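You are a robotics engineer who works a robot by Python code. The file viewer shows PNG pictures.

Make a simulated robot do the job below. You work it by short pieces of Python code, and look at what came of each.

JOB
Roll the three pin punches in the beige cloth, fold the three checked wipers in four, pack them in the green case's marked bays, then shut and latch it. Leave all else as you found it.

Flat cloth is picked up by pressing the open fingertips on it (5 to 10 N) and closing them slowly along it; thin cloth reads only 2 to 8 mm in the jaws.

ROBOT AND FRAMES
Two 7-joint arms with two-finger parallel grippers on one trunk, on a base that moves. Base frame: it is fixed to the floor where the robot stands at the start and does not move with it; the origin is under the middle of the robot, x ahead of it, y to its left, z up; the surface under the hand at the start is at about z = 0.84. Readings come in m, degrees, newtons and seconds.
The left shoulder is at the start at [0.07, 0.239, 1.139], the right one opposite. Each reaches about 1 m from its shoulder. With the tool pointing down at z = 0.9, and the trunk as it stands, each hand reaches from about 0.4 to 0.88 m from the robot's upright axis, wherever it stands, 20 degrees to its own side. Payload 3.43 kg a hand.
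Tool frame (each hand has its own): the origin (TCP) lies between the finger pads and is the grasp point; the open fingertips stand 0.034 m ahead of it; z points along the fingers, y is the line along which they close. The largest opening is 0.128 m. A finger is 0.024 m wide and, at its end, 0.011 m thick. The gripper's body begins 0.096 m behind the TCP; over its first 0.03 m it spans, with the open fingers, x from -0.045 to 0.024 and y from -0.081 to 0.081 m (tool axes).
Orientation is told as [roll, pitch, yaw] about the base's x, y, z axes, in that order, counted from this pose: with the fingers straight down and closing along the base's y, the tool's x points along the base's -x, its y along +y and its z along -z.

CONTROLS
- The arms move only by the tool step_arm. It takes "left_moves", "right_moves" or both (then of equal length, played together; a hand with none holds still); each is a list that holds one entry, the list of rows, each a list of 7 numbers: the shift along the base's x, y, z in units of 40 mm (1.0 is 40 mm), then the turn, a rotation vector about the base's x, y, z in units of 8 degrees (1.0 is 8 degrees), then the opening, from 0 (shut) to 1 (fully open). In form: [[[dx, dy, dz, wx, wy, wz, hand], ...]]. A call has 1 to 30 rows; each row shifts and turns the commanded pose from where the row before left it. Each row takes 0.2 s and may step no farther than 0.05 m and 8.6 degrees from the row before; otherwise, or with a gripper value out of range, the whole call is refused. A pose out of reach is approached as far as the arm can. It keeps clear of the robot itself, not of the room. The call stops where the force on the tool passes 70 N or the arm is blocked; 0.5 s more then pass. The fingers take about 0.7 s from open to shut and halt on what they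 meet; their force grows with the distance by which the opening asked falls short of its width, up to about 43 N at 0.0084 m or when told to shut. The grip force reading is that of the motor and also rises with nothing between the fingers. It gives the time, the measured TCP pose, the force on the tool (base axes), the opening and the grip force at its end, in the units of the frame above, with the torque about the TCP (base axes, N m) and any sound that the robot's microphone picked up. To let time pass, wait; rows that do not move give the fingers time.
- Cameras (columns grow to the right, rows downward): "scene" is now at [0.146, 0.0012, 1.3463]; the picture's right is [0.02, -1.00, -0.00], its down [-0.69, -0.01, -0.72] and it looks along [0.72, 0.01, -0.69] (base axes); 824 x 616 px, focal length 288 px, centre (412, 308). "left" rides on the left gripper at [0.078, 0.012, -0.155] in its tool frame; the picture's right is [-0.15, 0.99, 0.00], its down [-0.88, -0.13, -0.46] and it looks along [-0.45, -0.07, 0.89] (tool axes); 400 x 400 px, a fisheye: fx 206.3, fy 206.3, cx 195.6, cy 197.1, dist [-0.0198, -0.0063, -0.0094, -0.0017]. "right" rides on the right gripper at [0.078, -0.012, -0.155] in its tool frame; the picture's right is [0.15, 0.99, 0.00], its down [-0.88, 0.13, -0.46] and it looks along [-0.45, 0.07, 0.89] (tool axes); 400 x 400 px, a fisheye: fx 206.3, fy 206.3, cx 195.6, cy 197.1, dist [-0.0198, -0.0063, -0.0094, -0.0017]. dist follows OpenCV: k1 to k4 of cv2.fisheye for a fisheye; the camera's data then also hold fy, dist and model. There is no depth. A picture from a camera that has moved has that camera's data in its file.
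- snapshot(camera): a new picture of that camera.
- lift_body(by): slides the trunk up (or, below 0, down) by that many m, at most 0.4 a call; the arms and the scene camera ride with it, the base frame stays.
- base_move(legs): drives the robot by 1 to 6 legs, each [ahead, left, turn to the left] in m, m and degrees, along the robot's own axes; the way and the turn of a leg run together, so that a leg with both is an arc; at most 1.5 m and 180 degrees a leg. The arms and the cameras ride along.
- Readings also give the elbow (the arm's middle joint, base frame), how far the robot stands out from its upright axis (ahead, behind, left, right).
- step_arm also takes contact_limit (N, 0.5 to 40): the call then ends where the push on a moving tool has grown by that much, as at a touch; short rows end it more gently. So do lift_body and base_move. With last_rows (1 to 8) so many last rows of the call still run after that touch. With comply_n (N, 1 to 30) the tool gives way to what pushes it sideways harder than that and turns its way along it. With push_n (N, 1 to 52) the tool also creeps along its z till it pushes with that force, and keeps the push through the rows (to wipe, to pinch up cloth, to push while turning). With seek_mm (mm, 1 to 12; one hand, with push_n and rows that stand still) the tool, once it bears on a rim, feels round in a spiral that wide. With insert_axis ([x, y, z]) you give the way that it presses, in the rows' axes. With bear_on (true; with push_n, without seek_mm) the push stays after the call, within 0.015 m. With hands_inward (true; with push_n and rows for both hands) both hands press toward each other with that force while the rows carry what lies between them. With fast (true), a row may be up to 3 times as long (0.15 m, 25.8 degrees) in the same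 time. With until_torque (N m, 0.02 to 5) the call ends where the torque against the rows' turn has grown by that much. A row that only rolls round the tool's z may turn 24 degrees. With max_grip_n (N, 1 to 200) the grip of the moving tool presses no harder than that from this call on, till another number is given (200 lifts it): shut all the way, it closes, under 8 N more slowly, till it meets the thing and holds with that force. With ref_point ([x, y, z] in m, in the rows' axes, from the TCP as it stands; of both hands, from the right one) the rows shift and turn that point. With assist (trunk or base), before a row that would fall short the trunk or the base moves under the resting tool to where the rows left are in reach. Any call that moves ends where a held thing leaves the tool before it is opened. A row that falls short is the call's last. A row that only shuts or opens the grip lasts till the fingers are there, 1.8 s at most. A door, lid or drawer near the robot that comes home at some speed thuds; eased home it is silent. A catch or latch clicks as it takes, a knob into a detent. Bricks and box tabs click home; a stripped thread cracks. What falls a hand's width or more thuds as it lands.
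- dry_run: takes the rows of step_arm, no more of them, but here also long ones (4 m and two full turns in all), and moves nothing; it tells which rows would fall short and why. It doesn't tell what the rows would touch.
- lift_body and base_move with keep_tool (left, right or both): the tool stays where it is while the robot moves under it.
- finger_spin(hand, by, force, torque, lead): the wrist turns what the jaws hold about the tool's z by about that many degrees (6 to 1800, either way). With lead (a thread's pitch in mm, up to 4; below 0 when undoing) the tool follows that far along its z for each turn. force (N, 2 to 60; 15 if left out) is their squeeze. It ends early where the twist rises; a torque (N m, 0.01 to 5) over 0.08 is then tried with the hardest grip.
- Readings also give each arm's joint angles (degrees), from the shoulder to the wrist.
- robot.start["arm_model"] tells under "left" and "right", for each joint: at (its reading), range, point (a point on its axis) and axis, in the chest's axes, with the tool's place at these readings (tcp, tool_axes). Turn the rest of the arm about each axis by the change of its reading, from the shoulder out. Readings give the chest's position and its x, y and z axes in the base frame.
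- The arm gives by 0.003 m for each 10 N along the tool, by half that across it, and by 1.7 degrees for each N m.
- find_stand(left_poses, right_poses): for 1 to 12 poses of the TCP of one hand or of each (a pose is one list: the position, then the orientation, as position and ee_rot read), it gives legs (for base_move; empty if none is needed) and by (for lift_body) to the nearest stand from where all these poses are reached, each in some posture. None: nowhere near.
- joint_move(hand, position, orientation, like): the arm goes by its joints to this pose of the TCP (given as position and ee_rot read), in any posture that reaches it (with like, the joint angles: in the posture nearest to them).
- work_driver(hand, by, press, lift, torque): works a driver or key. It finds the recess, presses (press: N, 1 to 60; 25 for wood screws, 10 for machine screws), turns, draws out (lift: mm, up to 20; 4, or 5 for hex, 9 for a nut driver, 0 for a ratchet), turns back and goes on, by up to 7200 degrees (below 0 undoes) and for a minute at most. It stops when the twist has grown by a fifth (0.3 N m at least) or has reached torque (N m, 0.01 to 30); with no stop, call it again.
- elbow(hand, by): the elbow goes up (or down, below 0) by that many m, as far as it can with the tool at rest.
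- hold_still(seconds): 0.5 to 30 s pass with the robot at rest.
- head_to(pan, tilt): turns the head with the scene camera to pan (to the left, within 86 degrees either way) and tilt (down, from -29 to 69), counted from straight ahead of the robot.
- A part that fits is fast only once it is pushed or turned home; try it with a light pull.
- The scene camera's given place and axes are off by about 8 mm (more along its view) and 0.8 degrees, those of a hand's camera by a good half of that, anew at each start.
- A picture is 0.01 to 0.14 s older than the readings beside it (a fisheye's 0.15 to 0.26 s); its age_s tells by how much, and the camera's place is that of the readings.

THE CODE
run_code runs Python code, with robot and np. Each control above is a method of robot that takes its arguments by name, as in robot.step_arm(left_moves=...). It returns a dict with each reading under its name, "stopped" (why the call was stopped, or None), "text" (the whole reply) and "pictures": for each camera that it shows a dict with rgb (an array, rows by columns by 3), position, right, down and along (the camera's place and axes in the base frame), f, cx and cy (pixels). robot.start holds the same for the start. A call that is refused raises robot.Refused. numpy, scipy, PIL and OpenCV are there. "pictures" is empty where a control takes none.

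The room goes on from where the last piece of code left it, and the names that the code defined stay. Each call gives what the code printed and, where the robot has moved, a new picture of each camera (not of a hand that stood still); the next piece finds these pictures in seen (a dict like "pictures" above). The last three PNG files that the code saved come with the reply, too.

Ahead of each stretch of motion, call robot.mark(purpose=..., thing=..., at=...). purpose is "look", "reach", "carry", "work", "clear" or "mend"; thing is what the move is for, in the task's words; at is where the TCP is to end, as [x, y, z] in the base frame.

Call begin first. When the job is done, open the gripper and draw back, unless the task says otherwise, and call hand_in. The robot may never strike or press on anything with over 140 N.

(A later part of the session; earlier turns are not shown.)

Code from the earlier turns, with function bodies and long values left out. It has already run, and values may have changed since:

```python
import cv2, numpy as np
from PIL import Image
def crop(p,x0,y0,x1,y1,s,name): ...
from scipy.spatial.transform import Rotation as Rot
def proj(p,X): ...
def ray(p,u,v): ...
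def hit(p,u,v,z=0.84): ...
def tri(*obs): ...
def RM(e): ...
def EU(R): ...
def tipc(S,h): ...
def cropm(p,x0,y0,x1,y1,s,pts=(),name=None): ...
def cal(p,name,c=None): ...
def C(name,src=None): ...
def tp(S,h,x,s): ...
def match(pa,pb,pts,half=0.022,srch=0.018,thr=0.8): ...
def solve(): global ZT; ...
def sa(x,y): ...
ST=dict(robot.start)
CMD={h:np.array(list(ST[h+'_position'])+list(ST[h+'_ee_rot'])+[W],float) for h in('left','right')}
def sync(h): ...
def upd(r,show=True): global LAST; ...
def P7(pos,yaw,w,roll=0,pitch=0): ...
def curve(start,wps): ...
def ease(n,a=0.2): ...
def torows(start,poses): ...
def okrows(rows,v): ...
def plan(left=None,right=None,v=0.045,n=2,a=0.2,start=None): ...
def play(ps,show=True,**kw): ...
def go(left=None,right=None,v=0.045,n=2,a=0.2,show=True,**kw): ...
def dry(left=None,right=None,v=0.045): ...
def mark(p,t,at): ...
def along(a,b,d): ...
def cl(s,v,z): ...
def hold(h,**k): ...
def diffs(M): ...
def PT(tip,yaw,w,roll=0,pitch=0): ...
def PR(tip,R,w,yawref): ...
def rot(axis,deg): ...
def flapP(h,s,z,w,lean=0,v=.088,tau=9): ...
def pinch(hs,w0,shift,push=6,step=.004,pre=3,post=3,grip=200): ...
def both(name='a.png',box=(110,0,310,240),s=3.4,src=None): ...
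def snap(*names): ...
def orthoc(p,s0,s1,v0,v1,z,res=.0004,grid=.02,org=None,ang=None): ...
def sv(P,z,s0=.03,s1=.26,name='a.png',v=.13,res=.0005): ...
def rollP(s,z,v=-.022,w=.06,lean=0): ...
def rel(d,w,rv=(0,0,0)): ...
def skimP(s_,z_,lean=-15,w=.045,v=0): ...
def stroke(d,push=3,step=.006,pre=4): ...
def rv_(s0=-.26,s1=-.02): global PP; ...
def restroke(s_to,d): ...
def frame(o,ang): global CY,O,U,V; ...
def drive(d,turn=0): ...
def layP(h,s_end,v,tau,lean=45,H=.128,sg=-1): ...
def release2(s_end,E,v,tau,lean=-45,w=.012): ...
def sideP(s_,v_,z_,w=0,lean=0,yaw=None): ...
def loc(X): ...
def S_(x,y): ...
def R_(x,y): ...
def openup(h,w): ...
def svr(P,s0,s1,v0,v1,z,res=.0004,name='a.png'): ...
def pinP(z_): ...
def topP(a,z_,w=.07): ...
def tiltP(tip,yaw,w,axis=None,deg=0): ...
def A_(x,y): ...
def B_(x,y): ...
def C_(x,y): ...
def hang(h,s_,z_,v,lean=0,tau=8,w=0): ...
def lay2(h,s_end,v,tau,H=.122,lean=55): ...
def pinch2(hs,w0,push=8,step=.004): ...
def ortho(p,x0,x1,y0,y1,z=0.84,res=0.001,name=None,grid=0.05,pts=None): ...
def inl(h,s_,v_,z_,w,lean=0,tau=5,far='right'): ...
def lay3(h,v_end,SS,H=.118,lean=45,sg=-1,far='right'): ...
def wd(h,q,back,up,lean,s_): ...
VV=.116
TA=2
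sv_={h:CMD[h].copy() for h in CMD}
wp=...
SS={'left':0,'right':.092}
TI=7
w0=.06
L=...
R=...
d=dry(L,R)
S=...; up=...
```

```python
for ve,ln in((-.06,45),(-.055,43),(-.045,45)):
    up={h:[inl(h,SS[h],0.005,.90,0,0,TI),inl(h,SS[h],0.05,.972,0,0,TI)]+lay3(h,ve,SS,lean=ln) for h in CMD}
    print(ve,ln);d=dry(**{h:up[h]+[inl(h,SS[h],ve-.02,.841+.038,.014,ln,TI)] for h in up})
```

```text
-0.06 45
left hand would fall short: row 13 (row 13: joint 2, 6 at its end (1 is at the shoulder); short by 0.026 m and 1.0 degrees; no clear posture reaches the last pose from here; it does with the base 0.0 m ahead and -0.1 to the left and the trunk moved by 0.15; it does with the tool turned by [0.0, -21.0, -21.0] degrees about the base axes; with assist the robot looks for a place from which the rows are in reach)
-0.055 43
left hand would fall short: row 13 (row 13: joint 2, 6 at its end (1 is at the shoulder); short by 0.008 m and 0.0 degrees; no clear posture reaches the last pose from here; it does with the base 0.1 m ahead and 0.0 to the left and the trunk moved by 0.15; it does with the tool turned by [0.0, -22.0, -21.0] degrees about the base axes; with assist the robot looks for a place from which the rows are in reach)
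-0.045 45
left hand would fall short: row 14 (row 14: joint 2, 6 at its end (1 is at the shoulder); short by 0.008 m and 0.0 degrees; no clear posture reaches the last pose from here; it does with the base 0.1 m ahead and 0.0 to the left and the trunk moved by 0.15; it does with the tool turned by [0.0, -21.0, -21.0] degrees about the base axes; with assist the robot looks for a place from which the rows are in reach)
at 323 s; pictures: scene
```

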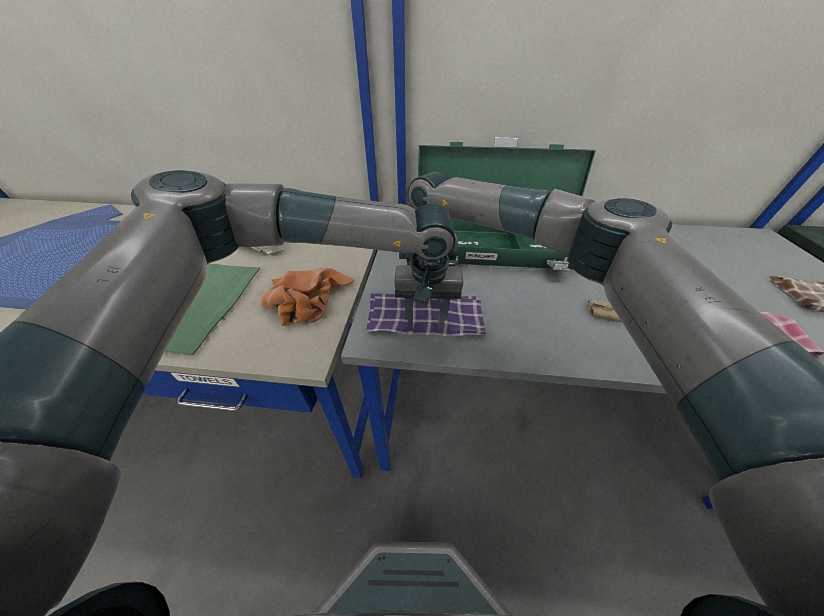

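```python
for ve,ln in((-.04,45),(-.07,45)):
    up={h:[inl(h,SS[h],-0.005,.895,0,0,TI),inl(h,SS[h],-0.07,.965,0,0,TI)]+lay3(h,ve,SS,lean=ln,sg=1) for h in CMD}
    print(ve,ln);d=dry(**{h:up[h]+[inl(h,SS[h],ve+.02,.841+.038,.014,-ln,TI)] for h in up})
print(np.round(up['left'],3))
```

```text
-0.04 45
every row is in reach
-0.07 45
every row is in reach
[[  0.447   0.383   0.929   0.     -7.      0.      0.   ]
 [  0.447   0.318   0.999   0.     -7.      0.      0.   ]
 [  0.447   0.153   1.009   0.     -7.      0.      0.   ]
 [  0.447   0.18    0.985  -3.022  -6.99    0.368   0.   ]
 [  0.447   0.217   0.958 -12.692  -6.831   1.534   0.   ]
 [  0.447   0.276   0.923 -28.078  -6.183   3.288   0.   ]
 [  0.447   0.32    0.891 -40.712  -5.317   4.559   0.   ]
 [  0.447   0.342   0.878 -45.214  -4.944   4.962   0.   ]]
at 323 s; pictures: scene
```

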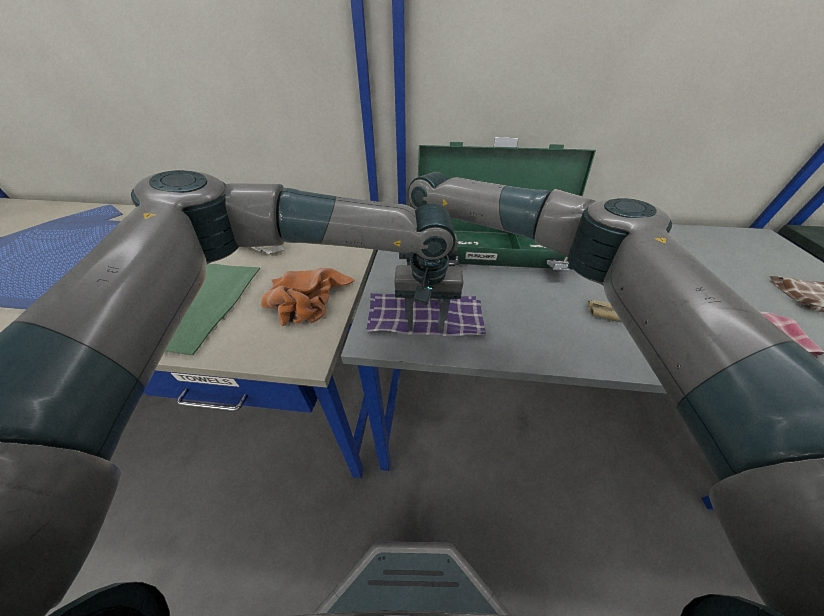

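```python
ve=-.05
up={h:[inl(h,SS[h],-0.001,.895,0,0,TI),inl(h,SS[h],-0.025,.962,0,0,TI),inl(h,SS[h],-0.11,.988,0,0,TI)]+lay3(h,ve,SS,lean=45,sg=1) for h in CMD}
mark('work','purple checked wiper: second fold',up['left'][3])
pinch2(['left','right'],w0)
print(ST['left_grip_width'],ST['right_grip_width'])
if min(ST['left_grip_width'],ST['right_grip_width'])>.0025:
    go(**{h:up[h][:4] for h in up},v=.03,a=.3)
S=snap('left','right','scene');both('a.png',(60,0,360,300),2.2,S);cropm(S['scene'],380,170,640,380,3.5,name='b.png');
```

```text
t 337.6 stopped: None | base [-0.1514, 0.3986, 0.8] chest z 1.1406
  l [0.4468, 0.3876, 0.8772] [0.1, -7.4, 0.0] w 0.0036 gf 18.2 F [2.1, -1.5, 8.2] j [95, 13, -100, 98, -94, 79, -96]
  r [0.5483, 0.3887, 0.8789] [-0.2, -7.1, -179.9] w 0.0097 gf 42.4 F [-1.5, 1.0, 8.5] j [90, 9, -94, 63, -82, 90, 55]
  > left joints allow a turn about the tool's z of: [70.0, -270.0]
  > right joints allow a turn about the tool's z of: [120.0, -220.0]
  > stops so far: 1, the hardest at 84 N
0.0036 0.0097
t 342.0 stopped: None | base [-0.1514, 0.3985, 0.8] chest z 1.1405
  l [0.4469, 0.1725, 1.0041] [0.0, -7.0, 0.0] w 0.0036 gf 17.8 F [0.1, -0.2, -0.3] j [103, -16, -92, 64, -84, 89, -102]
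  r [0.5463, 0.1717, 1.0058] [-0.1, -7.3, -179.9] w 0.009 gf 39.0 F [-0.3, -0.5, -0.2] j [99, 32, -90, 74, -79, 102, 44]
  > left joints allow a turn about the tool's z of: [70.0, -100.0]
  > right joints allow a turn about the tool's z of: [130.0, -210.0]
  > stops so far: 1, the hardest at 84 N
  ! left off by [ 0.     -0.0005 -0.0046] 0.0
  ! right off by [-0.0008 -0.0013 -0.0029] 0.3
at 342 s; pictures: scene, right, left, a.png, b.png
```

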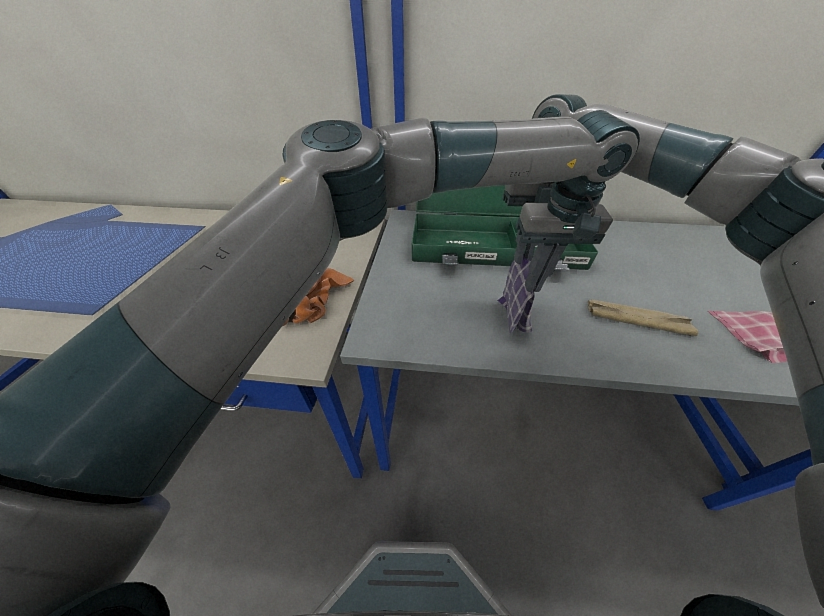

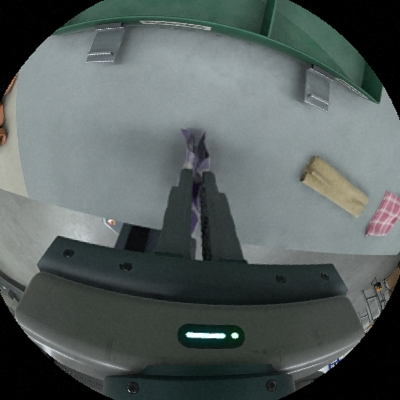

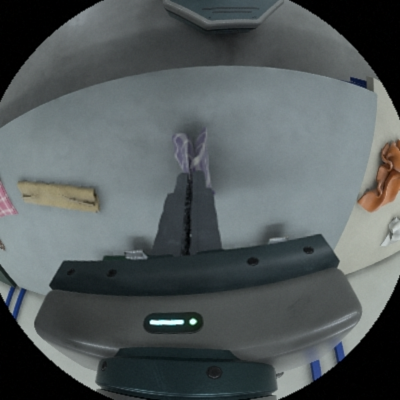

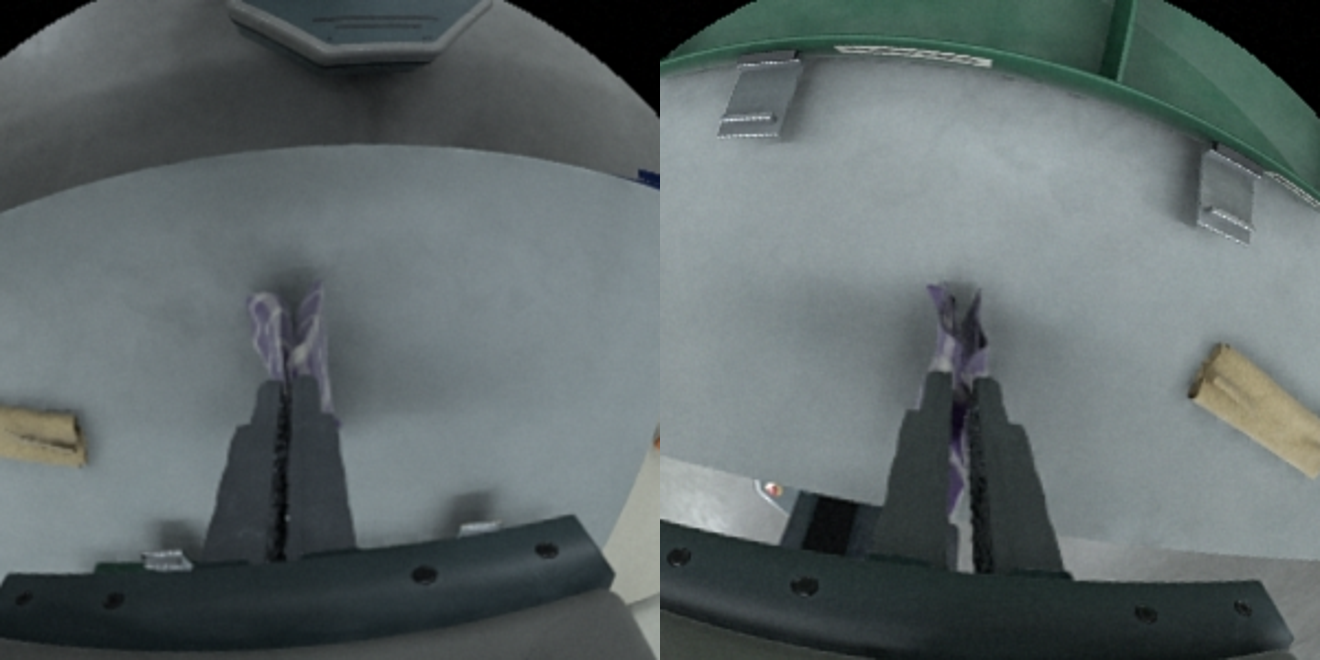

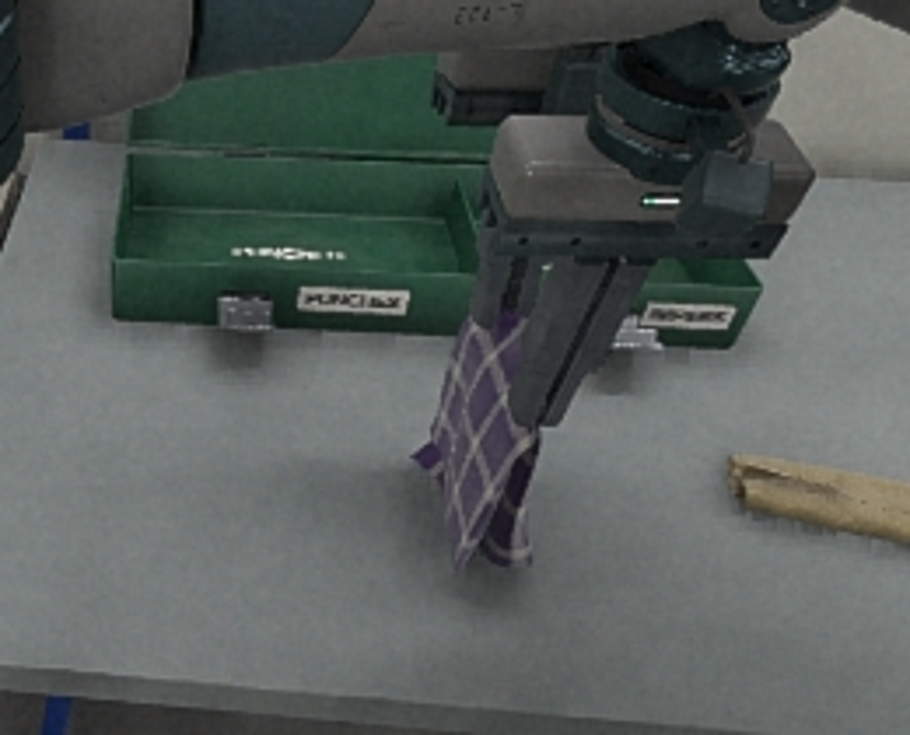

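```python
mark('work','purple checked wiper: second fold',up['left'][-1])
go(**{h:up[h][4:] for h in up},v=.022,a=.2)
S=snap('left','right','scene');both('a.png',(60,0,360,300),2.2,S);cropm(S['scene'],380,200,600,380,4,name='b.png');
```

```text
t 346.2 stopped: None | base [-0.1514, 0.3986, 0.8] chest z 1.1414
  l [0.4465, 0.3614, 0.8749] [-45.1, -4.8, 4.9] w 0.0036 gf 18.0 F [2.0, -0.2, -1.5] j [76, 31, -87, 106, -96, 45, -107]
  r [0.5466, 0.3606, 0.8758] [45.2, -4.9, 175.1] w 0.0029 gf 43.0 F [3.0, -2.4, 4.5] j [91, -15, -120, 36, -89, 112, 50]
  > left joints allow a turn about the tool's z of: [60.0, -90.0]
  > right joints allow a turn about the tool's z of: [120.0, -220.0]
  > stops so far: 1, the hardest at 84 N
  ! left off by [-0.0004 -0.0005 -0.0035] 0.2
at 346 s; pictures: scene, right, left, a.png, b.png
```

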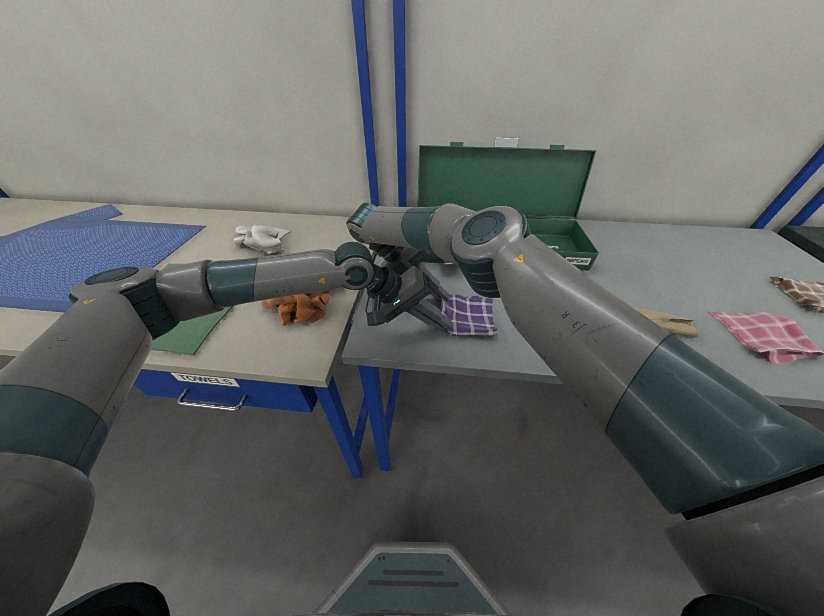

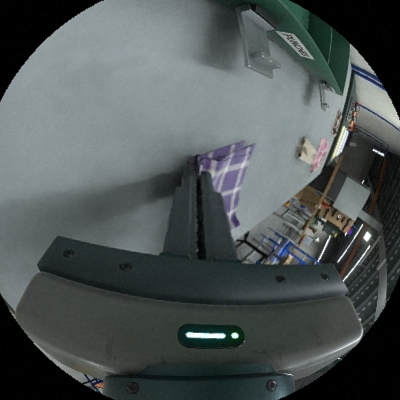

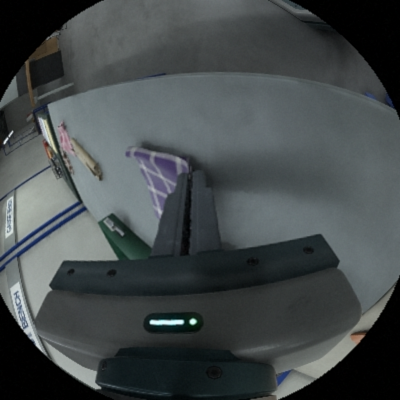

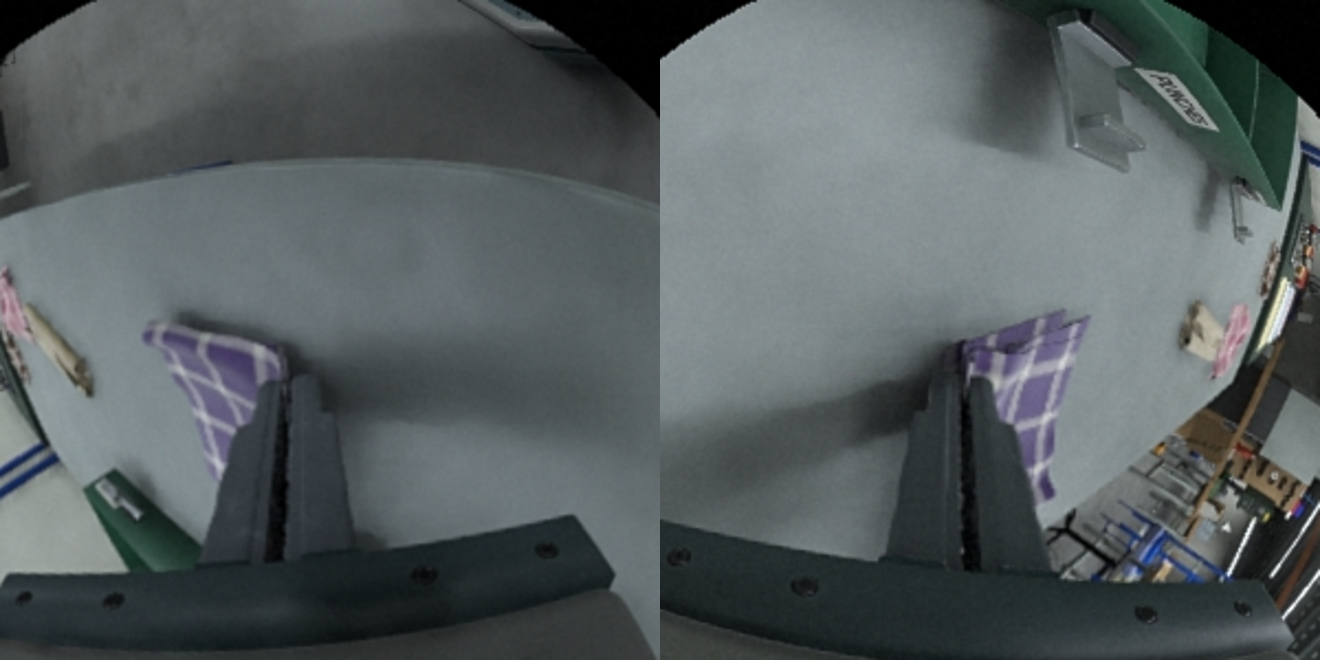

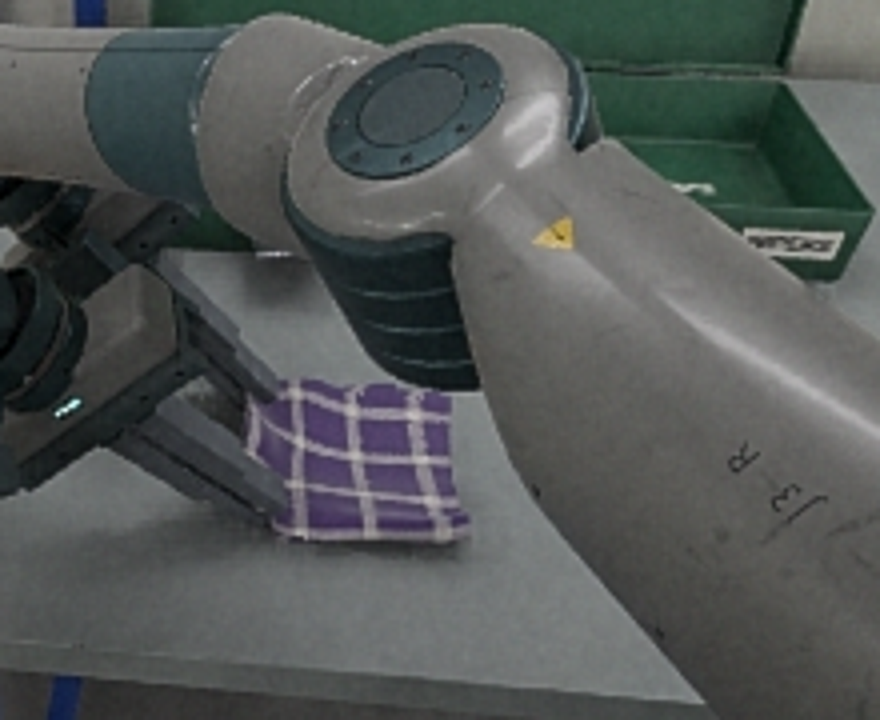

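```python
def opn(q,w):
    q=q.copy();R=RM(q[3:6]);u=R[:,1]*np.sign(R[2,1]);q[:3]+=u*w/2;q[6]=w;return q
g=inl('left',.047,ve,.8545,0,-45,20)
q1=opn(inl('left',.0,ve+.003,.8535,0,-45,7),.02)
q2=opn(inl('left',.012,ve+.004,.8535,0,-45,15),.022)
q3=opn(inl('left',.047,ve+.001,.8545,0,-45,20),.022)
d=dry(left=[q1,q2,q3,g])
if 'every row' in d['text']:
    mark('reach','purple checked wiper',g)
    go(left=[q1],n=2,a=0,show=False)
    go(left=[q2,q3],v=.012,n=6)
    S=snap('left','right','scene');both('a.png',(100,60,320,280),3,S);cropm(S['scene'],400,260,520,360,7,name='b.png');
```

```text
every row is in reach
  ! left off by [-0.0005 -0.0002 -0.0043] 0.3
t 349.5 stopped: None | base [-0.1514, 0.3985, 0.8] chest z 1.1415
  l [0.486, 0.3538, 0.8817] [-46.4, -13.6, 14.0] w 0.0223 gf 0.1 F [-2.5, 1.7, 2.3] j [76, 30, -87, 107, -117, 44, -90]
  r [0.5464, 0.3606, 0.8759] [45.2, -4.9, 175.1] w 0.0029 gf 43.5 F [4.2, -3.5, 4.4] j [91, -15, -120, 36, -89, 112, 50]
  > left joints allow a turn about the tool's z of: [150.0, -80.0]
  > stops so far: 1, the hardest at 84 N
  ! left off by [-0.0004 -0.     -0.0032] 0.6
at 349 s; pictures: scene, left, a.png, b.png
```

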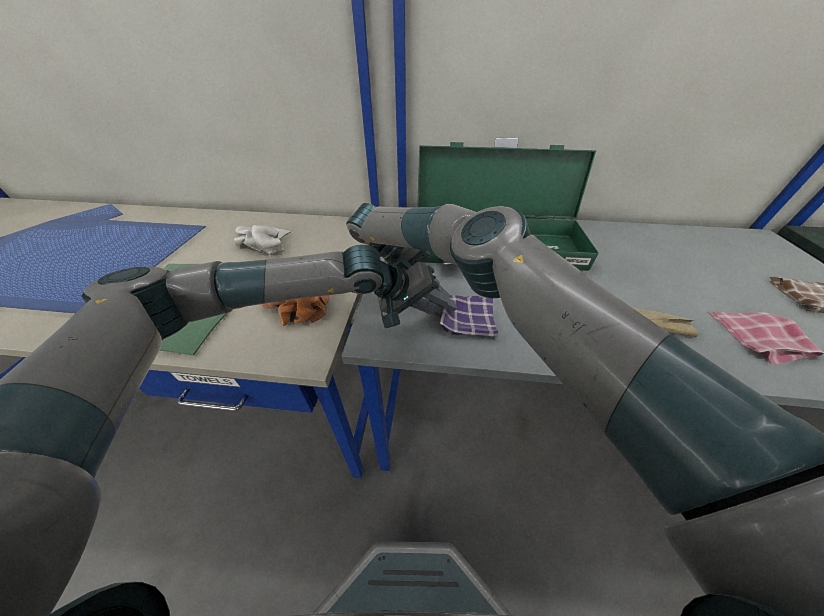

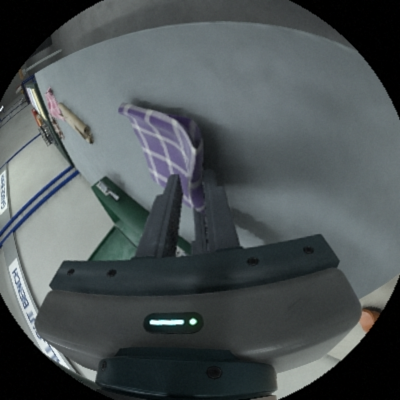

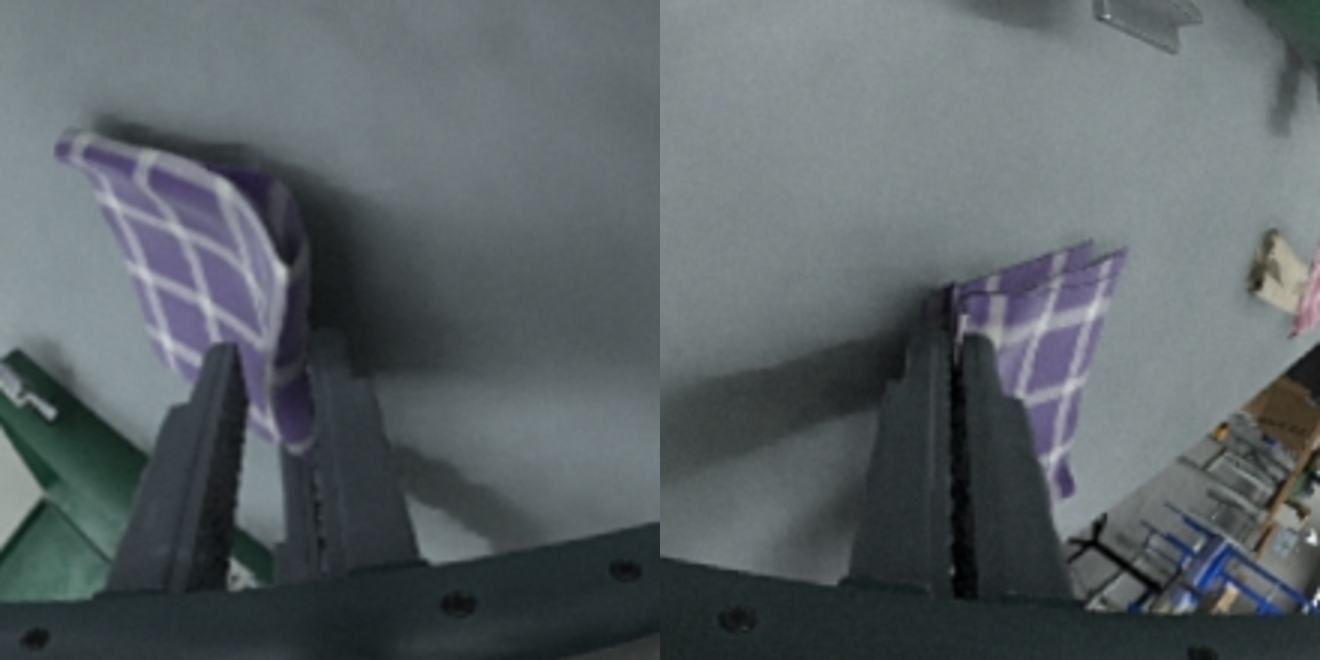

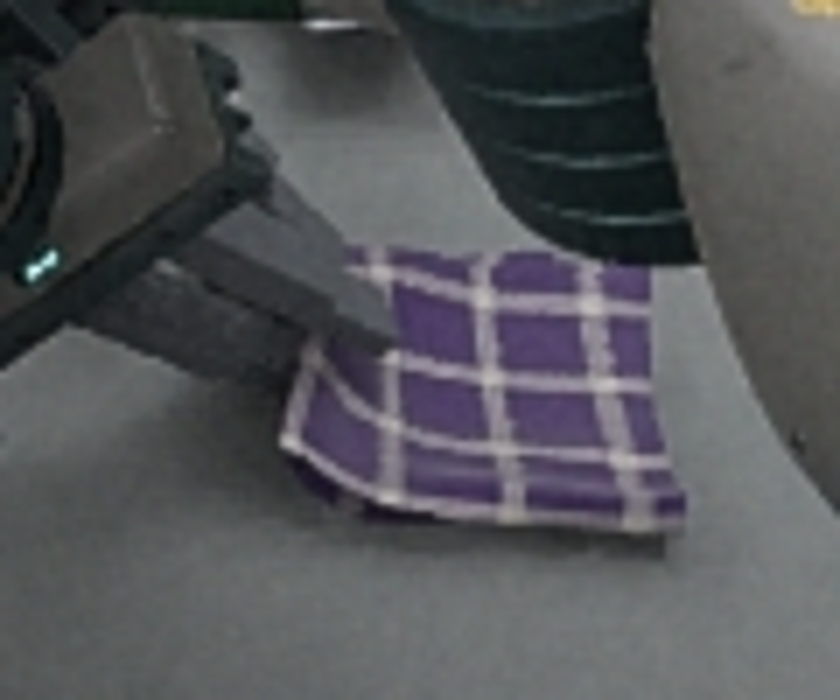

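```python
go(left=[g],n=4,a=0,show=False);go(left=[g],n=1,a=0)
assert ST['left_grip_width']>.0025
sv_=CMD['right'].copy();CMD['right']=openup('right',.014)
Rw=[inl('right',.096,ve+.02,.841+.04,.014,-45,TI),inl('right',.112,ve+.02,.841+.095,.03,-28,TI),P7([0.58,0.25,1.03],-170,.04,6,-5),P7([0.50,0.08,1.05],-110,.04),P7([0.36,-0.02,1.05],-40,.04)]
d=dry(right=Rw);CMD['right']=sv_
Lw=[inl('left',.047,ve-.02,.872,0,-40,20),inl('left',.047,ve-.06,.915,0,-24,20),inl('left',.05,ve-.09,.975,0,-6,20),inl('left',.065,ve-.06,1.06,0,0,20)]
print(np.round(Lw,3))
```

```text
t 351.0 stopped: None | base [-0.1514, 0.3985, 0.8] chest z 1.1415
  l [0.4858, 0.36, 0.8748] [-47.3, -13.9, 14.6] w 0.0036 gf 42.6 F [0.6, -3.9, 2.5] j [75, 31, -87, 108, -118, 42, -90]
  r [0.5466, 0.3605, 0.8758] [45.2, -4.9, 175.1] w 0.0029 gf 42.8 F [4.4, -2.3, 4.1] j [91, -15, -120, 36, -89, 112, 50]
  > left joints allow a turn about the tool's z of: [150.0, -90.0]
  > stops so far: 1, the hardest at 84 N
every row is in reach
[[  0.486   0.339   0.896 -41.763 -15.189  13.168   0.   ]
 [  0.486   0.291   0.944 -25.352 -18.207   8.421   0.   ]
 [  0.489   0.251   1.007  -6.382 -19.886   2.179   0.   ]
 [  0.504   0.278   1.092   0.    -20.      0.      0.   ]]
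at 351 s; pictures: scene, left
```

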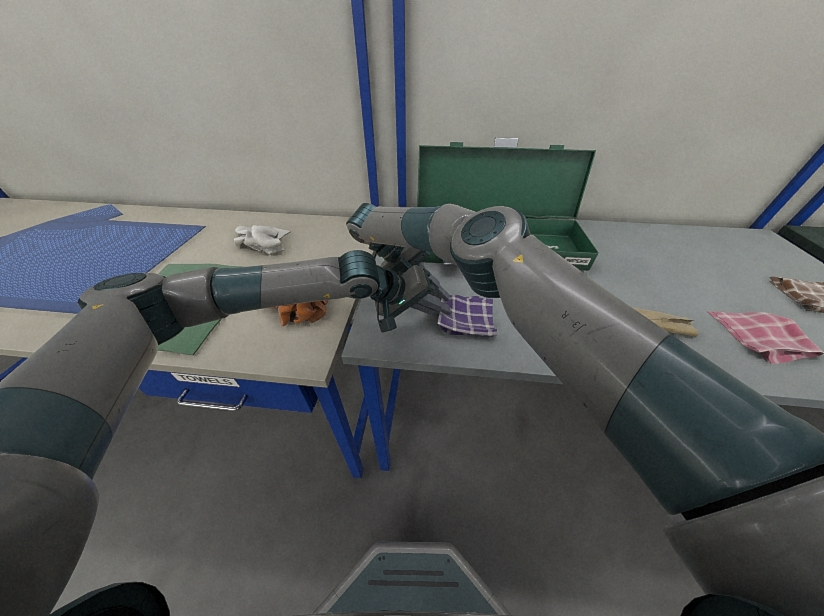

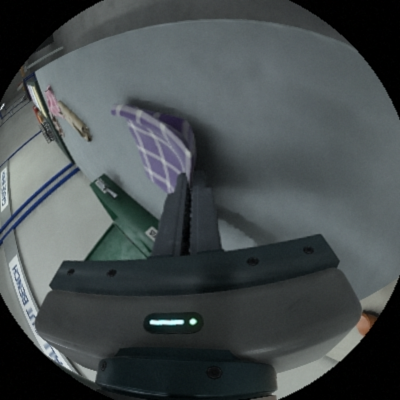

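```python
mark('clear','purple checked wiper',Rw[3])
go(right=[openup('right',.014)],n=2,a=0,show=False)
go(right=Rw[:4])
Lw=[inl('left',.047,ve-.02,.872,0,-40,20),inl('left',.047,ve-.055,.915,0,-24,20),inl('left',.05,ve-.075,.975,0,-6,20),inl('left',.065,ve-.06,1.055,0,0,20)]
R2=[P7([0.39,0.0,1.05],-60,.04),P7([0.27,-0.06,1.04],-5,.04)]
d=dry(Lw,R2)
if 'every row' in d['text']:
    mark('carry','purple checked wiper',[0.78,-0.11,1.09])
    go(Lw,R2,v=.035)
S=snap('left','scene');both('a.png',(60,0,360,300),2.2,S);cropm(S['scene'],380,150,600,350,4,name='b.png');
```

```text
! right off by [-0.0011 -0.0016 -0.0037] 0.1
t 356.8 stopped: None | base [-0.1514, 0.3986, 0.8] chest z 1.1413
  l [0.4859, 0.3601, 0.8749] [-46.9, -13.9, 14.6] w 0.0036 gf 43.1 F [-0.1, 0.7, 3.5] j [75, 31, -87, 107, -118, 43, -90]
  r [0.4991, 0.079, 1.0468] [0.1, -0.1, -110.2] w 0.04 gf 0.0 F [0.5, 0.1, 0.1] j [107, 47, -94, 90, -79, 98, -26]
  > right joints allow a turn about the tool's z of: [200.0, -140.0]
  > stops so far: 1, the hardest at 84 N
  ! right off by [-0.0009 -0.001  -0.0032] 0.2
every row is in reach
t 361.0 stopped: None | base [-0.1514, 0.3985, 0.8] chest z 1.1401
  l [0.5041, 0.2778, 1.0835] [0.0, -19.7, 0.1] w 0.0032 gf 42.8 F [0.3, -1.5, 0.3] j [108, -1, -89, 78, -92, 90, -102]
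  r [0.2688, -0.0612, 1.0373] [0.2, 0.2, -5.0] w 0.04 gf 0.0 F [0.0, -0.1, 0.0] j [107, 83, -84, 124, -75, 107, -131]
  > left joints allow a turn about the tool's z of: [70.0, -270.0]
  > right joints allow a turn about the tool's z of: [300.0, -40.0]
  > stops so far: 1, the hardest at 84 N
  ! left off by [-0.0003 -0.0002 -0.0034] 0.3
  ! right off by [-0.0012 -0.0012 -0.0027] 0.3
at 361 s; pictures: scene, right, left, a.png, b.png
```

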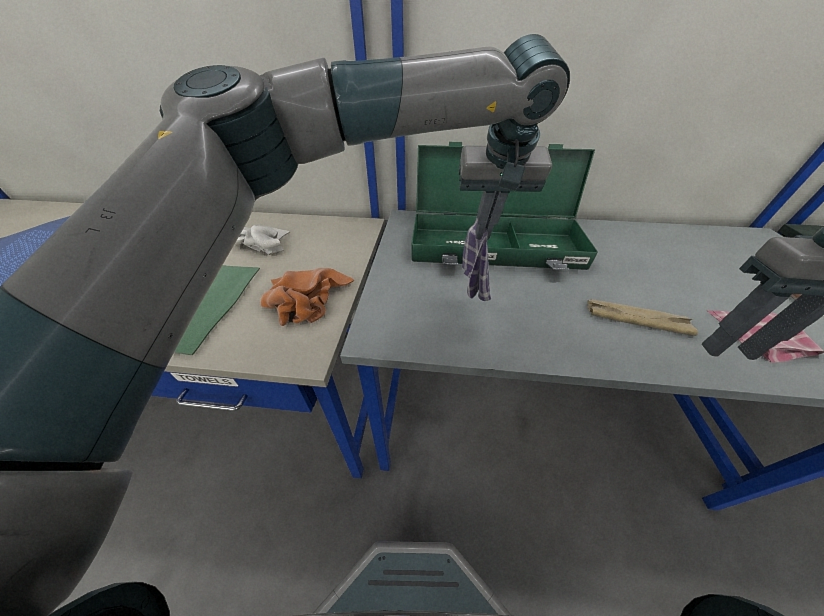

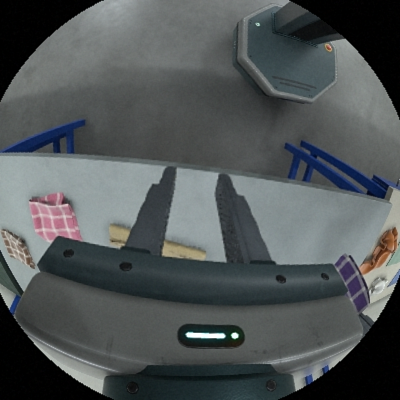

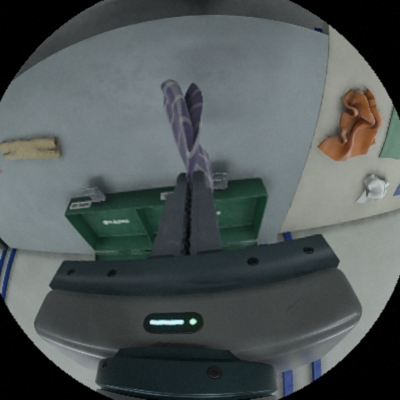

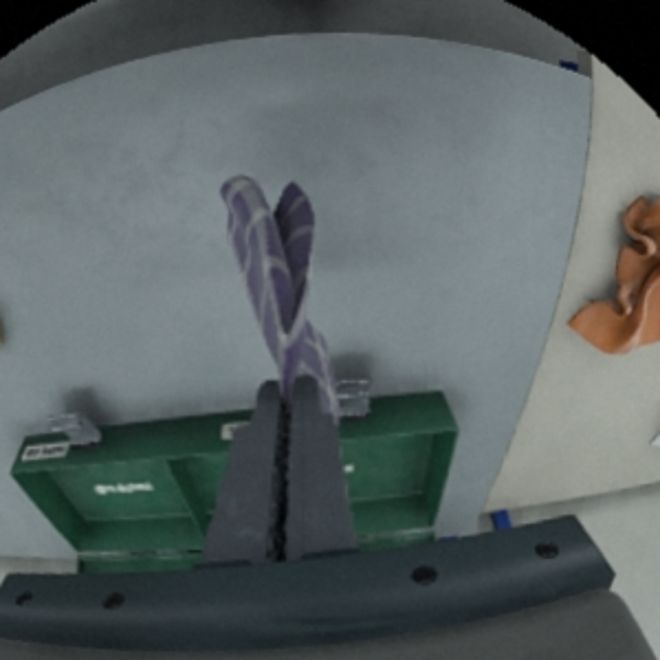

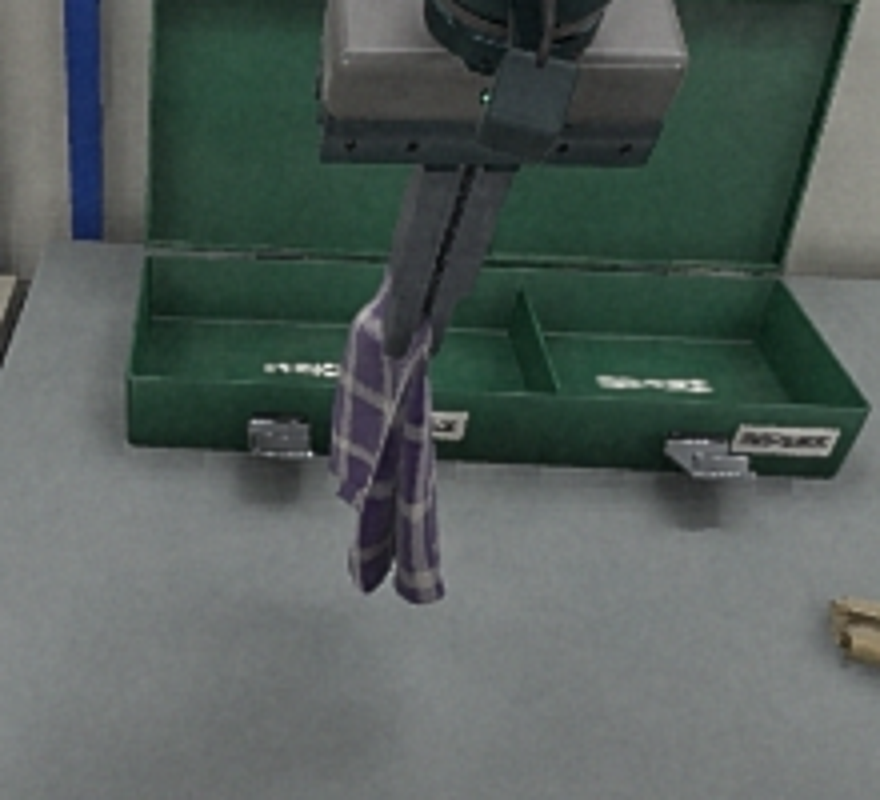

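```python
def lp(tip,yaw,lean,tau=0,w=0):
    u=[np.cos(np.radians(yaw)),np.sin(np.radians(yaw))];v=[-u[1],u[0]]
    return PR(tip,rot(u,lean)@rot(v,-tau)@RM([0,0,yaw]),w,yaw)
f=lambda q:[float(x) for x in q[:6]]
Lp=[lp([.80,-.105,.98],-2.7,0,20),lp([.80,.055,.856],-2.7,-40,20),lp([.5,-.15,.842],74.5,0),lp([.8,.26,.846],87,0)]
Rp=[lp([.80,.11,.99],-2.7,0,15),lp([.80,-.05,.87],-2.7,40,15),lp([.595,-.72,.85],-8.5,45,10),lp([.45,-.48,.85],0,45,10)]
print(robot.find_stand(left_poses=[f(q) for q in Lp],right_poses=[f(q) for q in Rp])['text'])
print(ST['stands out'] if 'stands out' in ST else [ (k,v) for k,v in ST.items() if 'stand' in k])
```

```text
legs: [[0.375, -0.525, 0.0]]
by: 0.1
[0.68, 0.3, 0.3, 0.74]
at 363 s; pictures: scene
```

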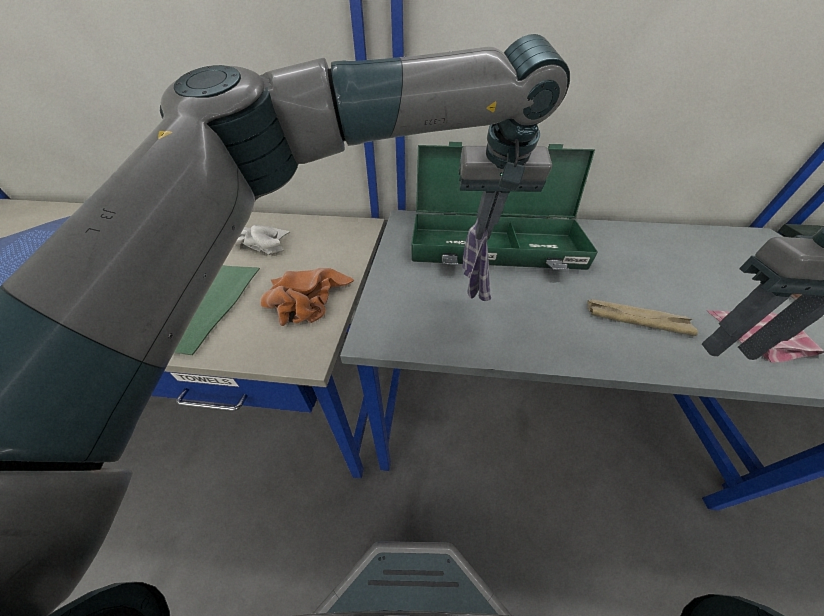

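```python
def teststand(b,Lp,Rp):
    bx,by,bh=ST['robot x, y, heading']
    out=[]
    for h,ps in(('left',Lp),('right',Rp)):
        for q in ps:
            q=q.copy();q[0]+=bx-b[0];q[1]+=by-b[1]
            r=robot.find_stand(**{h+'_poses':[f(q)]})
            out.append(h[0]+':'+r['text'].replace('\n',' '))
    print(b);print('\n'.join(out))
teststand((.11,-.04),Lp,Rp)
teststand((.11,-.10),Lp,Rp)
```

```text
(0.11, -0.04)
l:legs: [] by: 0.0
l:legs: [] by: 0.0
l:legs: [] by: 0.0
l:legs: [] by: 0.0
r:legs: [[0.075, 0.0, 0.0]] by: 0.1
r:legs: [] by: 0.1
r:legs: [[0.075, -0.075, 0.0]] by: 0.0
r:legs: [] by: 0.0
(0.11, -0.1)
l:legs: [] by: 0.0
l:legs: [] by: 0.0
l:legs: [] by: 0.0
l:legs: [[0.075, 0.0, 0.0]] by: 0.0
r:legs: [[0.075, 0.075, 0.0]] by: 0.1
r:legs: [] by: 0.1
r:legs: [[0.0, -0.075, 0.0]] by: 0.0
r:legs: [] by: 0.0
at 363 s; pictures: scene
```

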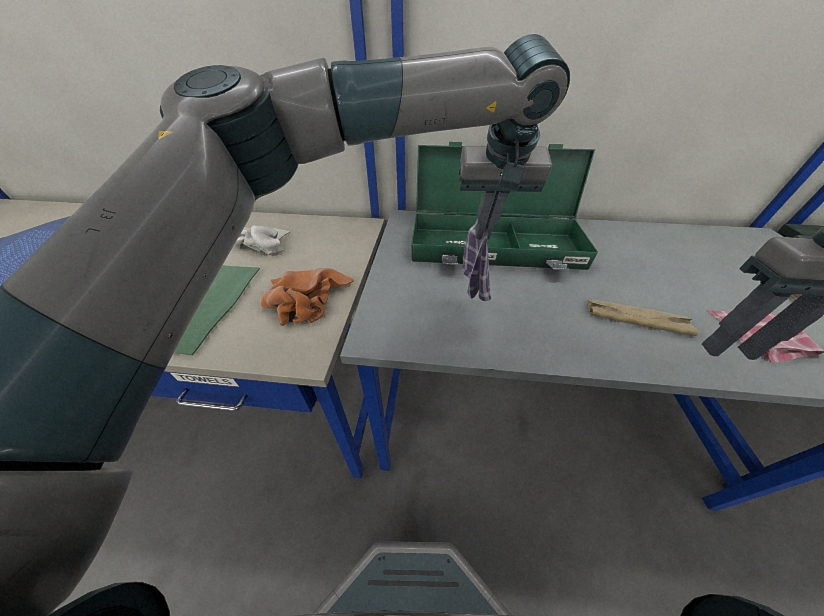

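```python
AM=robot.start['arm_model'];print(AM['right'] if not isinstance(AM,str) else AM)
print({k:v for k,v in ST.items() if 'chest' in k or 'trunk' in k})
```

```text
{'at': [119.06, 45.79, -96.23, 107.66, -66.47, 97.75, -117.61], 'range': [[-66.0, 170.0], [-23.0, 147.0], [-147.0, 147.0], [2.0, 144.0], [-164.0, 164.0], [-115.0, 115.0], [-172.0, 172.0]], 'point': [[0.065, -0.1631, 0.0007], [0.065, -0.2393, 0.0007], [0.1432, -0.3314, 0.0446], [0.3475, -0.5237, 0.1553], [0.4224, -0.4446, 0.1833], [0.5273, -0.2436, 0.215], [0.5278, -0.2437, 0.1601]], 'axis': [[0.0, -1.0, 0.0001], [0.4896, -0.0001, -0.872], [0.608, -0.7168, 0.3414], [-0.4189, 0.0757, 0.9049], [0.4582, 0.878, 0.1386], [-0.886, 0.4636, -0.0077], [0.0086, -0.0003, -1.0]], 'slides': [False, False, False, False, False, False, False], 'tcp': [0.5293, -0.2437, -0.0209], 'tool_axes': [[-1.0, 0.0002, -0.0086], [0.0002, 1.0, -0.0003], [0.0086, -0.0003, -1.0]]}
{'trunk travel left (down, up)': [-0.621, 0.319], 'chest position': [-0.1451, 0.3957, 1.1401], 'chest axes': [[0.9999, 0.0168, -0.0036], [-0.0168, 0.9999, 0.0023], [0.0036, -0.0022, 1.0]]}
at 363 s; pictures: none, as the robot has not moved
```

```python
from scipy.optimize import least_squares
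def fk(h,q):
    m=AM[h];R=np.eye(3);t=np.zeros(3)
    for i in range(7):
        a=np.array(m['axis'][i]);p=np.array(m['point'][i]);Ri=Rot.from_rotvec(a/np.linalg.norm(a)*np.radians(q[i]-m['at'][i])).as_matrix()
        t=t+R@(p-Ri@p);R=R@Ri
    return R@np.array(m['tcp'])+t,R@np.array(m['tool_axes']).T
def toolR(q): return RM(q[3:6])
def chestof(b,cz=1.14):
    th=np.radians(b[2] if len(b)>2 else 0);Rb=np.array([[np.cos(th),-np.sin(th),0],[np.sin(th),np.cos(th),0],[0,0,1]])
    return np.array([b[0],b[1],cz])+Rb@np.array([.006,-.003,0]),Rb
c,Rb=chestof(ST['robot x, y, heading'])
for h in CMD:
    p,R=fk(h,ST[h+'_joint angles']);print(np.round(c+Rb@p,4),ST[h+'_position'],np.round(EU(Rb@R),1))
def ik(h,pose,b,cz=1.14,q0=None,mg=6):
    c,Rb=chestof(b,cz);pt=Rb.T@(pose[:3]-c);Rt=Rb.T@toolR(pose)
    rg=np.array(AM[h]['range']);lo=rg[:,0]+mg;hi=rg[:,1]-mg;lo[3]=15
    q0=np.clip(np.array(q0 if q0 is not None else [95,25,-95,85,-85,85,-100],float),lo+.1,hi-.1)
    def res(q):
        p,R=fk(h,q);return np.r_[(p-pt)*1000,Rot.from_matrix(R@Rt.T).as_rotvec(degrees=True)*3,(q-q0)*.003]
    s=least_squares(res,q0,bounds=(lo,hi));return np.linalg.norm(s.fun[:6]),s.x
for b in((.11,-.04,0),(.11,0.03,0),(.13,-.06,0),(.13,-.10,0),(.13,-.10,10)):
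    print(b)
    for h,ps in(('left',Lp),('right',Rp)):
        for q in ps:
            e,x=ik(h,q,b,q0=[95,25,-95,85,-85,85,-100 if abs(q[5])<40 else -20]);print('  ',h[0],round(e,1),np.round(x).astype(int))
```

```text
[0.499  0.276  1.0891] [0.5041, 0.2778, 1.0835] [ -0.2 -20.2  -0. ]
[ 0.263  -0.063   1.0421] [0.2688, -0.0612, 1.0373] [ 0.1 -0.4 -5.3]
(0.11, -0.04, 0)
   l 0.0 [ 103    7  -95   85  -96   83 -105]
   l 0.0 [  77   46  -85  101  -92   44 -124]
   l 0.0 [ 92   0 -96 115 -91  83   9]
   l 0.0 [ 92  41 -98  82 -87  84 -52]
   r 0.0 [ 104   -7  -94   64  -90   86 -106]
   r 0.0 [  79   35  -85   99  -98   48 -108]
   r 69.5 [ 164  114 -141   83  -79   89 -166]
   r 0.0 [ 145  123 -134  118  -68   91 -166]
(0.11, 0.03, 0)
   l 0.0 [ 103   -2  -95   75  -95   83 -105]
   l 0.0 [  77   38  -86  101  -99   44 -113]
   l 0.0 [ 92  -9 -96 104 -90  83   7]
   l 0.0 [ 92  35 -98  83 -87  84 -45]
   r 0.0 [ 104    2  -94   75  -90   86 -104]
   r 0.0 [  79   43  -85  100  -91   47 -118]
   r 94.3 [ 164  111 -141   76  -82   87 -166]
   r 10.7 [ 159  129 -132  108  -74  109 -166]
(0.13, -0.06, 0)
   l 0.0 [ 103   11  -95   91  -96   84 -101]
   l 0.0 [  77   49  -86  105  -92   43 -124]
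   l 0.0 [ 91   2 -96 120 -92  84  13]
   l 0.0 [ 92  45 -98  87 -88  84 -52]
   r 0.0 [ 104   -9  -94   65  -89   87 -103]
   r 0.0 [  79   34  -86  103 -102   48 -102]
   r 56.6 [ 164  115 -141   85  -78   92 -166]
   r 0.0 [ 137  123 -131  123  -67   85 -166]
(0.13, -0.1, 0)
   l 0.0 [ 103   16  -94   95  -97   84 -103]
   l 0.0 [  76   53  -85  104  -86   44 -131]
   l 0.0 [ 91   7 -96 126 -92  84  13]
   l 0.0 [ 92  48 -98  85 -88  84 -56]
   r 0.0 [ 104  -16  -94   56  -89   87 -106]
   r 0.0 [  79   29  -85  101 -105   49  -98]
   r 44.0 [ 164  117 -141   90  -78   92 -166]
   r 0.0 [ 120  115 -127  129  -65   68 -166]
(0.13, -0.1, 10)
   l 0.0 [ 103    3  -94   86  -95   81 -109]
   l 0.0 [  75   38  -82   95  -86   49 -135]
   l 0.0 [ 91  -2 -96 119 -92  84   5]
   l 0.0 [ 91  32 -97  74 -87  84 -61]
   r 0.0 [104  -1 -95  70 -90  88 -97]
   r 0.0 [  78   43  -85  110 -110   49  -91]
   r 37.0 [ 160  124 -121   85  -84  109 -166]
   r 0.0 [ 121  135 -117  130  -67   82 -166]
at 363 s; pictures: none, as the robot has not moved
```

```python
mark('carry','purple checked wiper',[0.777,-0.165,1.084])
drive([0.255,-0.445,0],-0.8)
S=snap('scene','left','right')
Image.fromarray(np.hstack([ortho(C(n,S),0.62,0.98,-0.16,0.20,z=z_,res=0.0007) for n,z_ in(('scene',.898),('left',.898))])).save('a.png')
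Image.fromarray(np.hstack([ortho(C(n,S),0.62,0.98,-0.16,0.20,z=z_,res=0.0007) for n,z_ in(('scene',.843),('left',.843))])).save('b.png')
```

```text
t 365.7 stopped: None | base [0.0997, -0.0516, -0.4] chest z 1.1402
  l [0.7516, -0.1847, 1.0848] [-0.2, -19.8, -1.1] w 0.0032 gf 43.0 F [0.1, -1.4, 0.4] j [108, -1, -88, 78, -92, 90, -102]
  r [0.5096, -0.5191, 1.0386] [0.1, 0.1, -6.2] w 0.04 gf 0.1 F [-0.6, -0.1, 0.5] j [107, 83, -84, 124, -75, 107, -131]
  > stops so far: 1, the hardest at 84 N
at 366 s; pictures: scene, right, left, a.png, b.png
```

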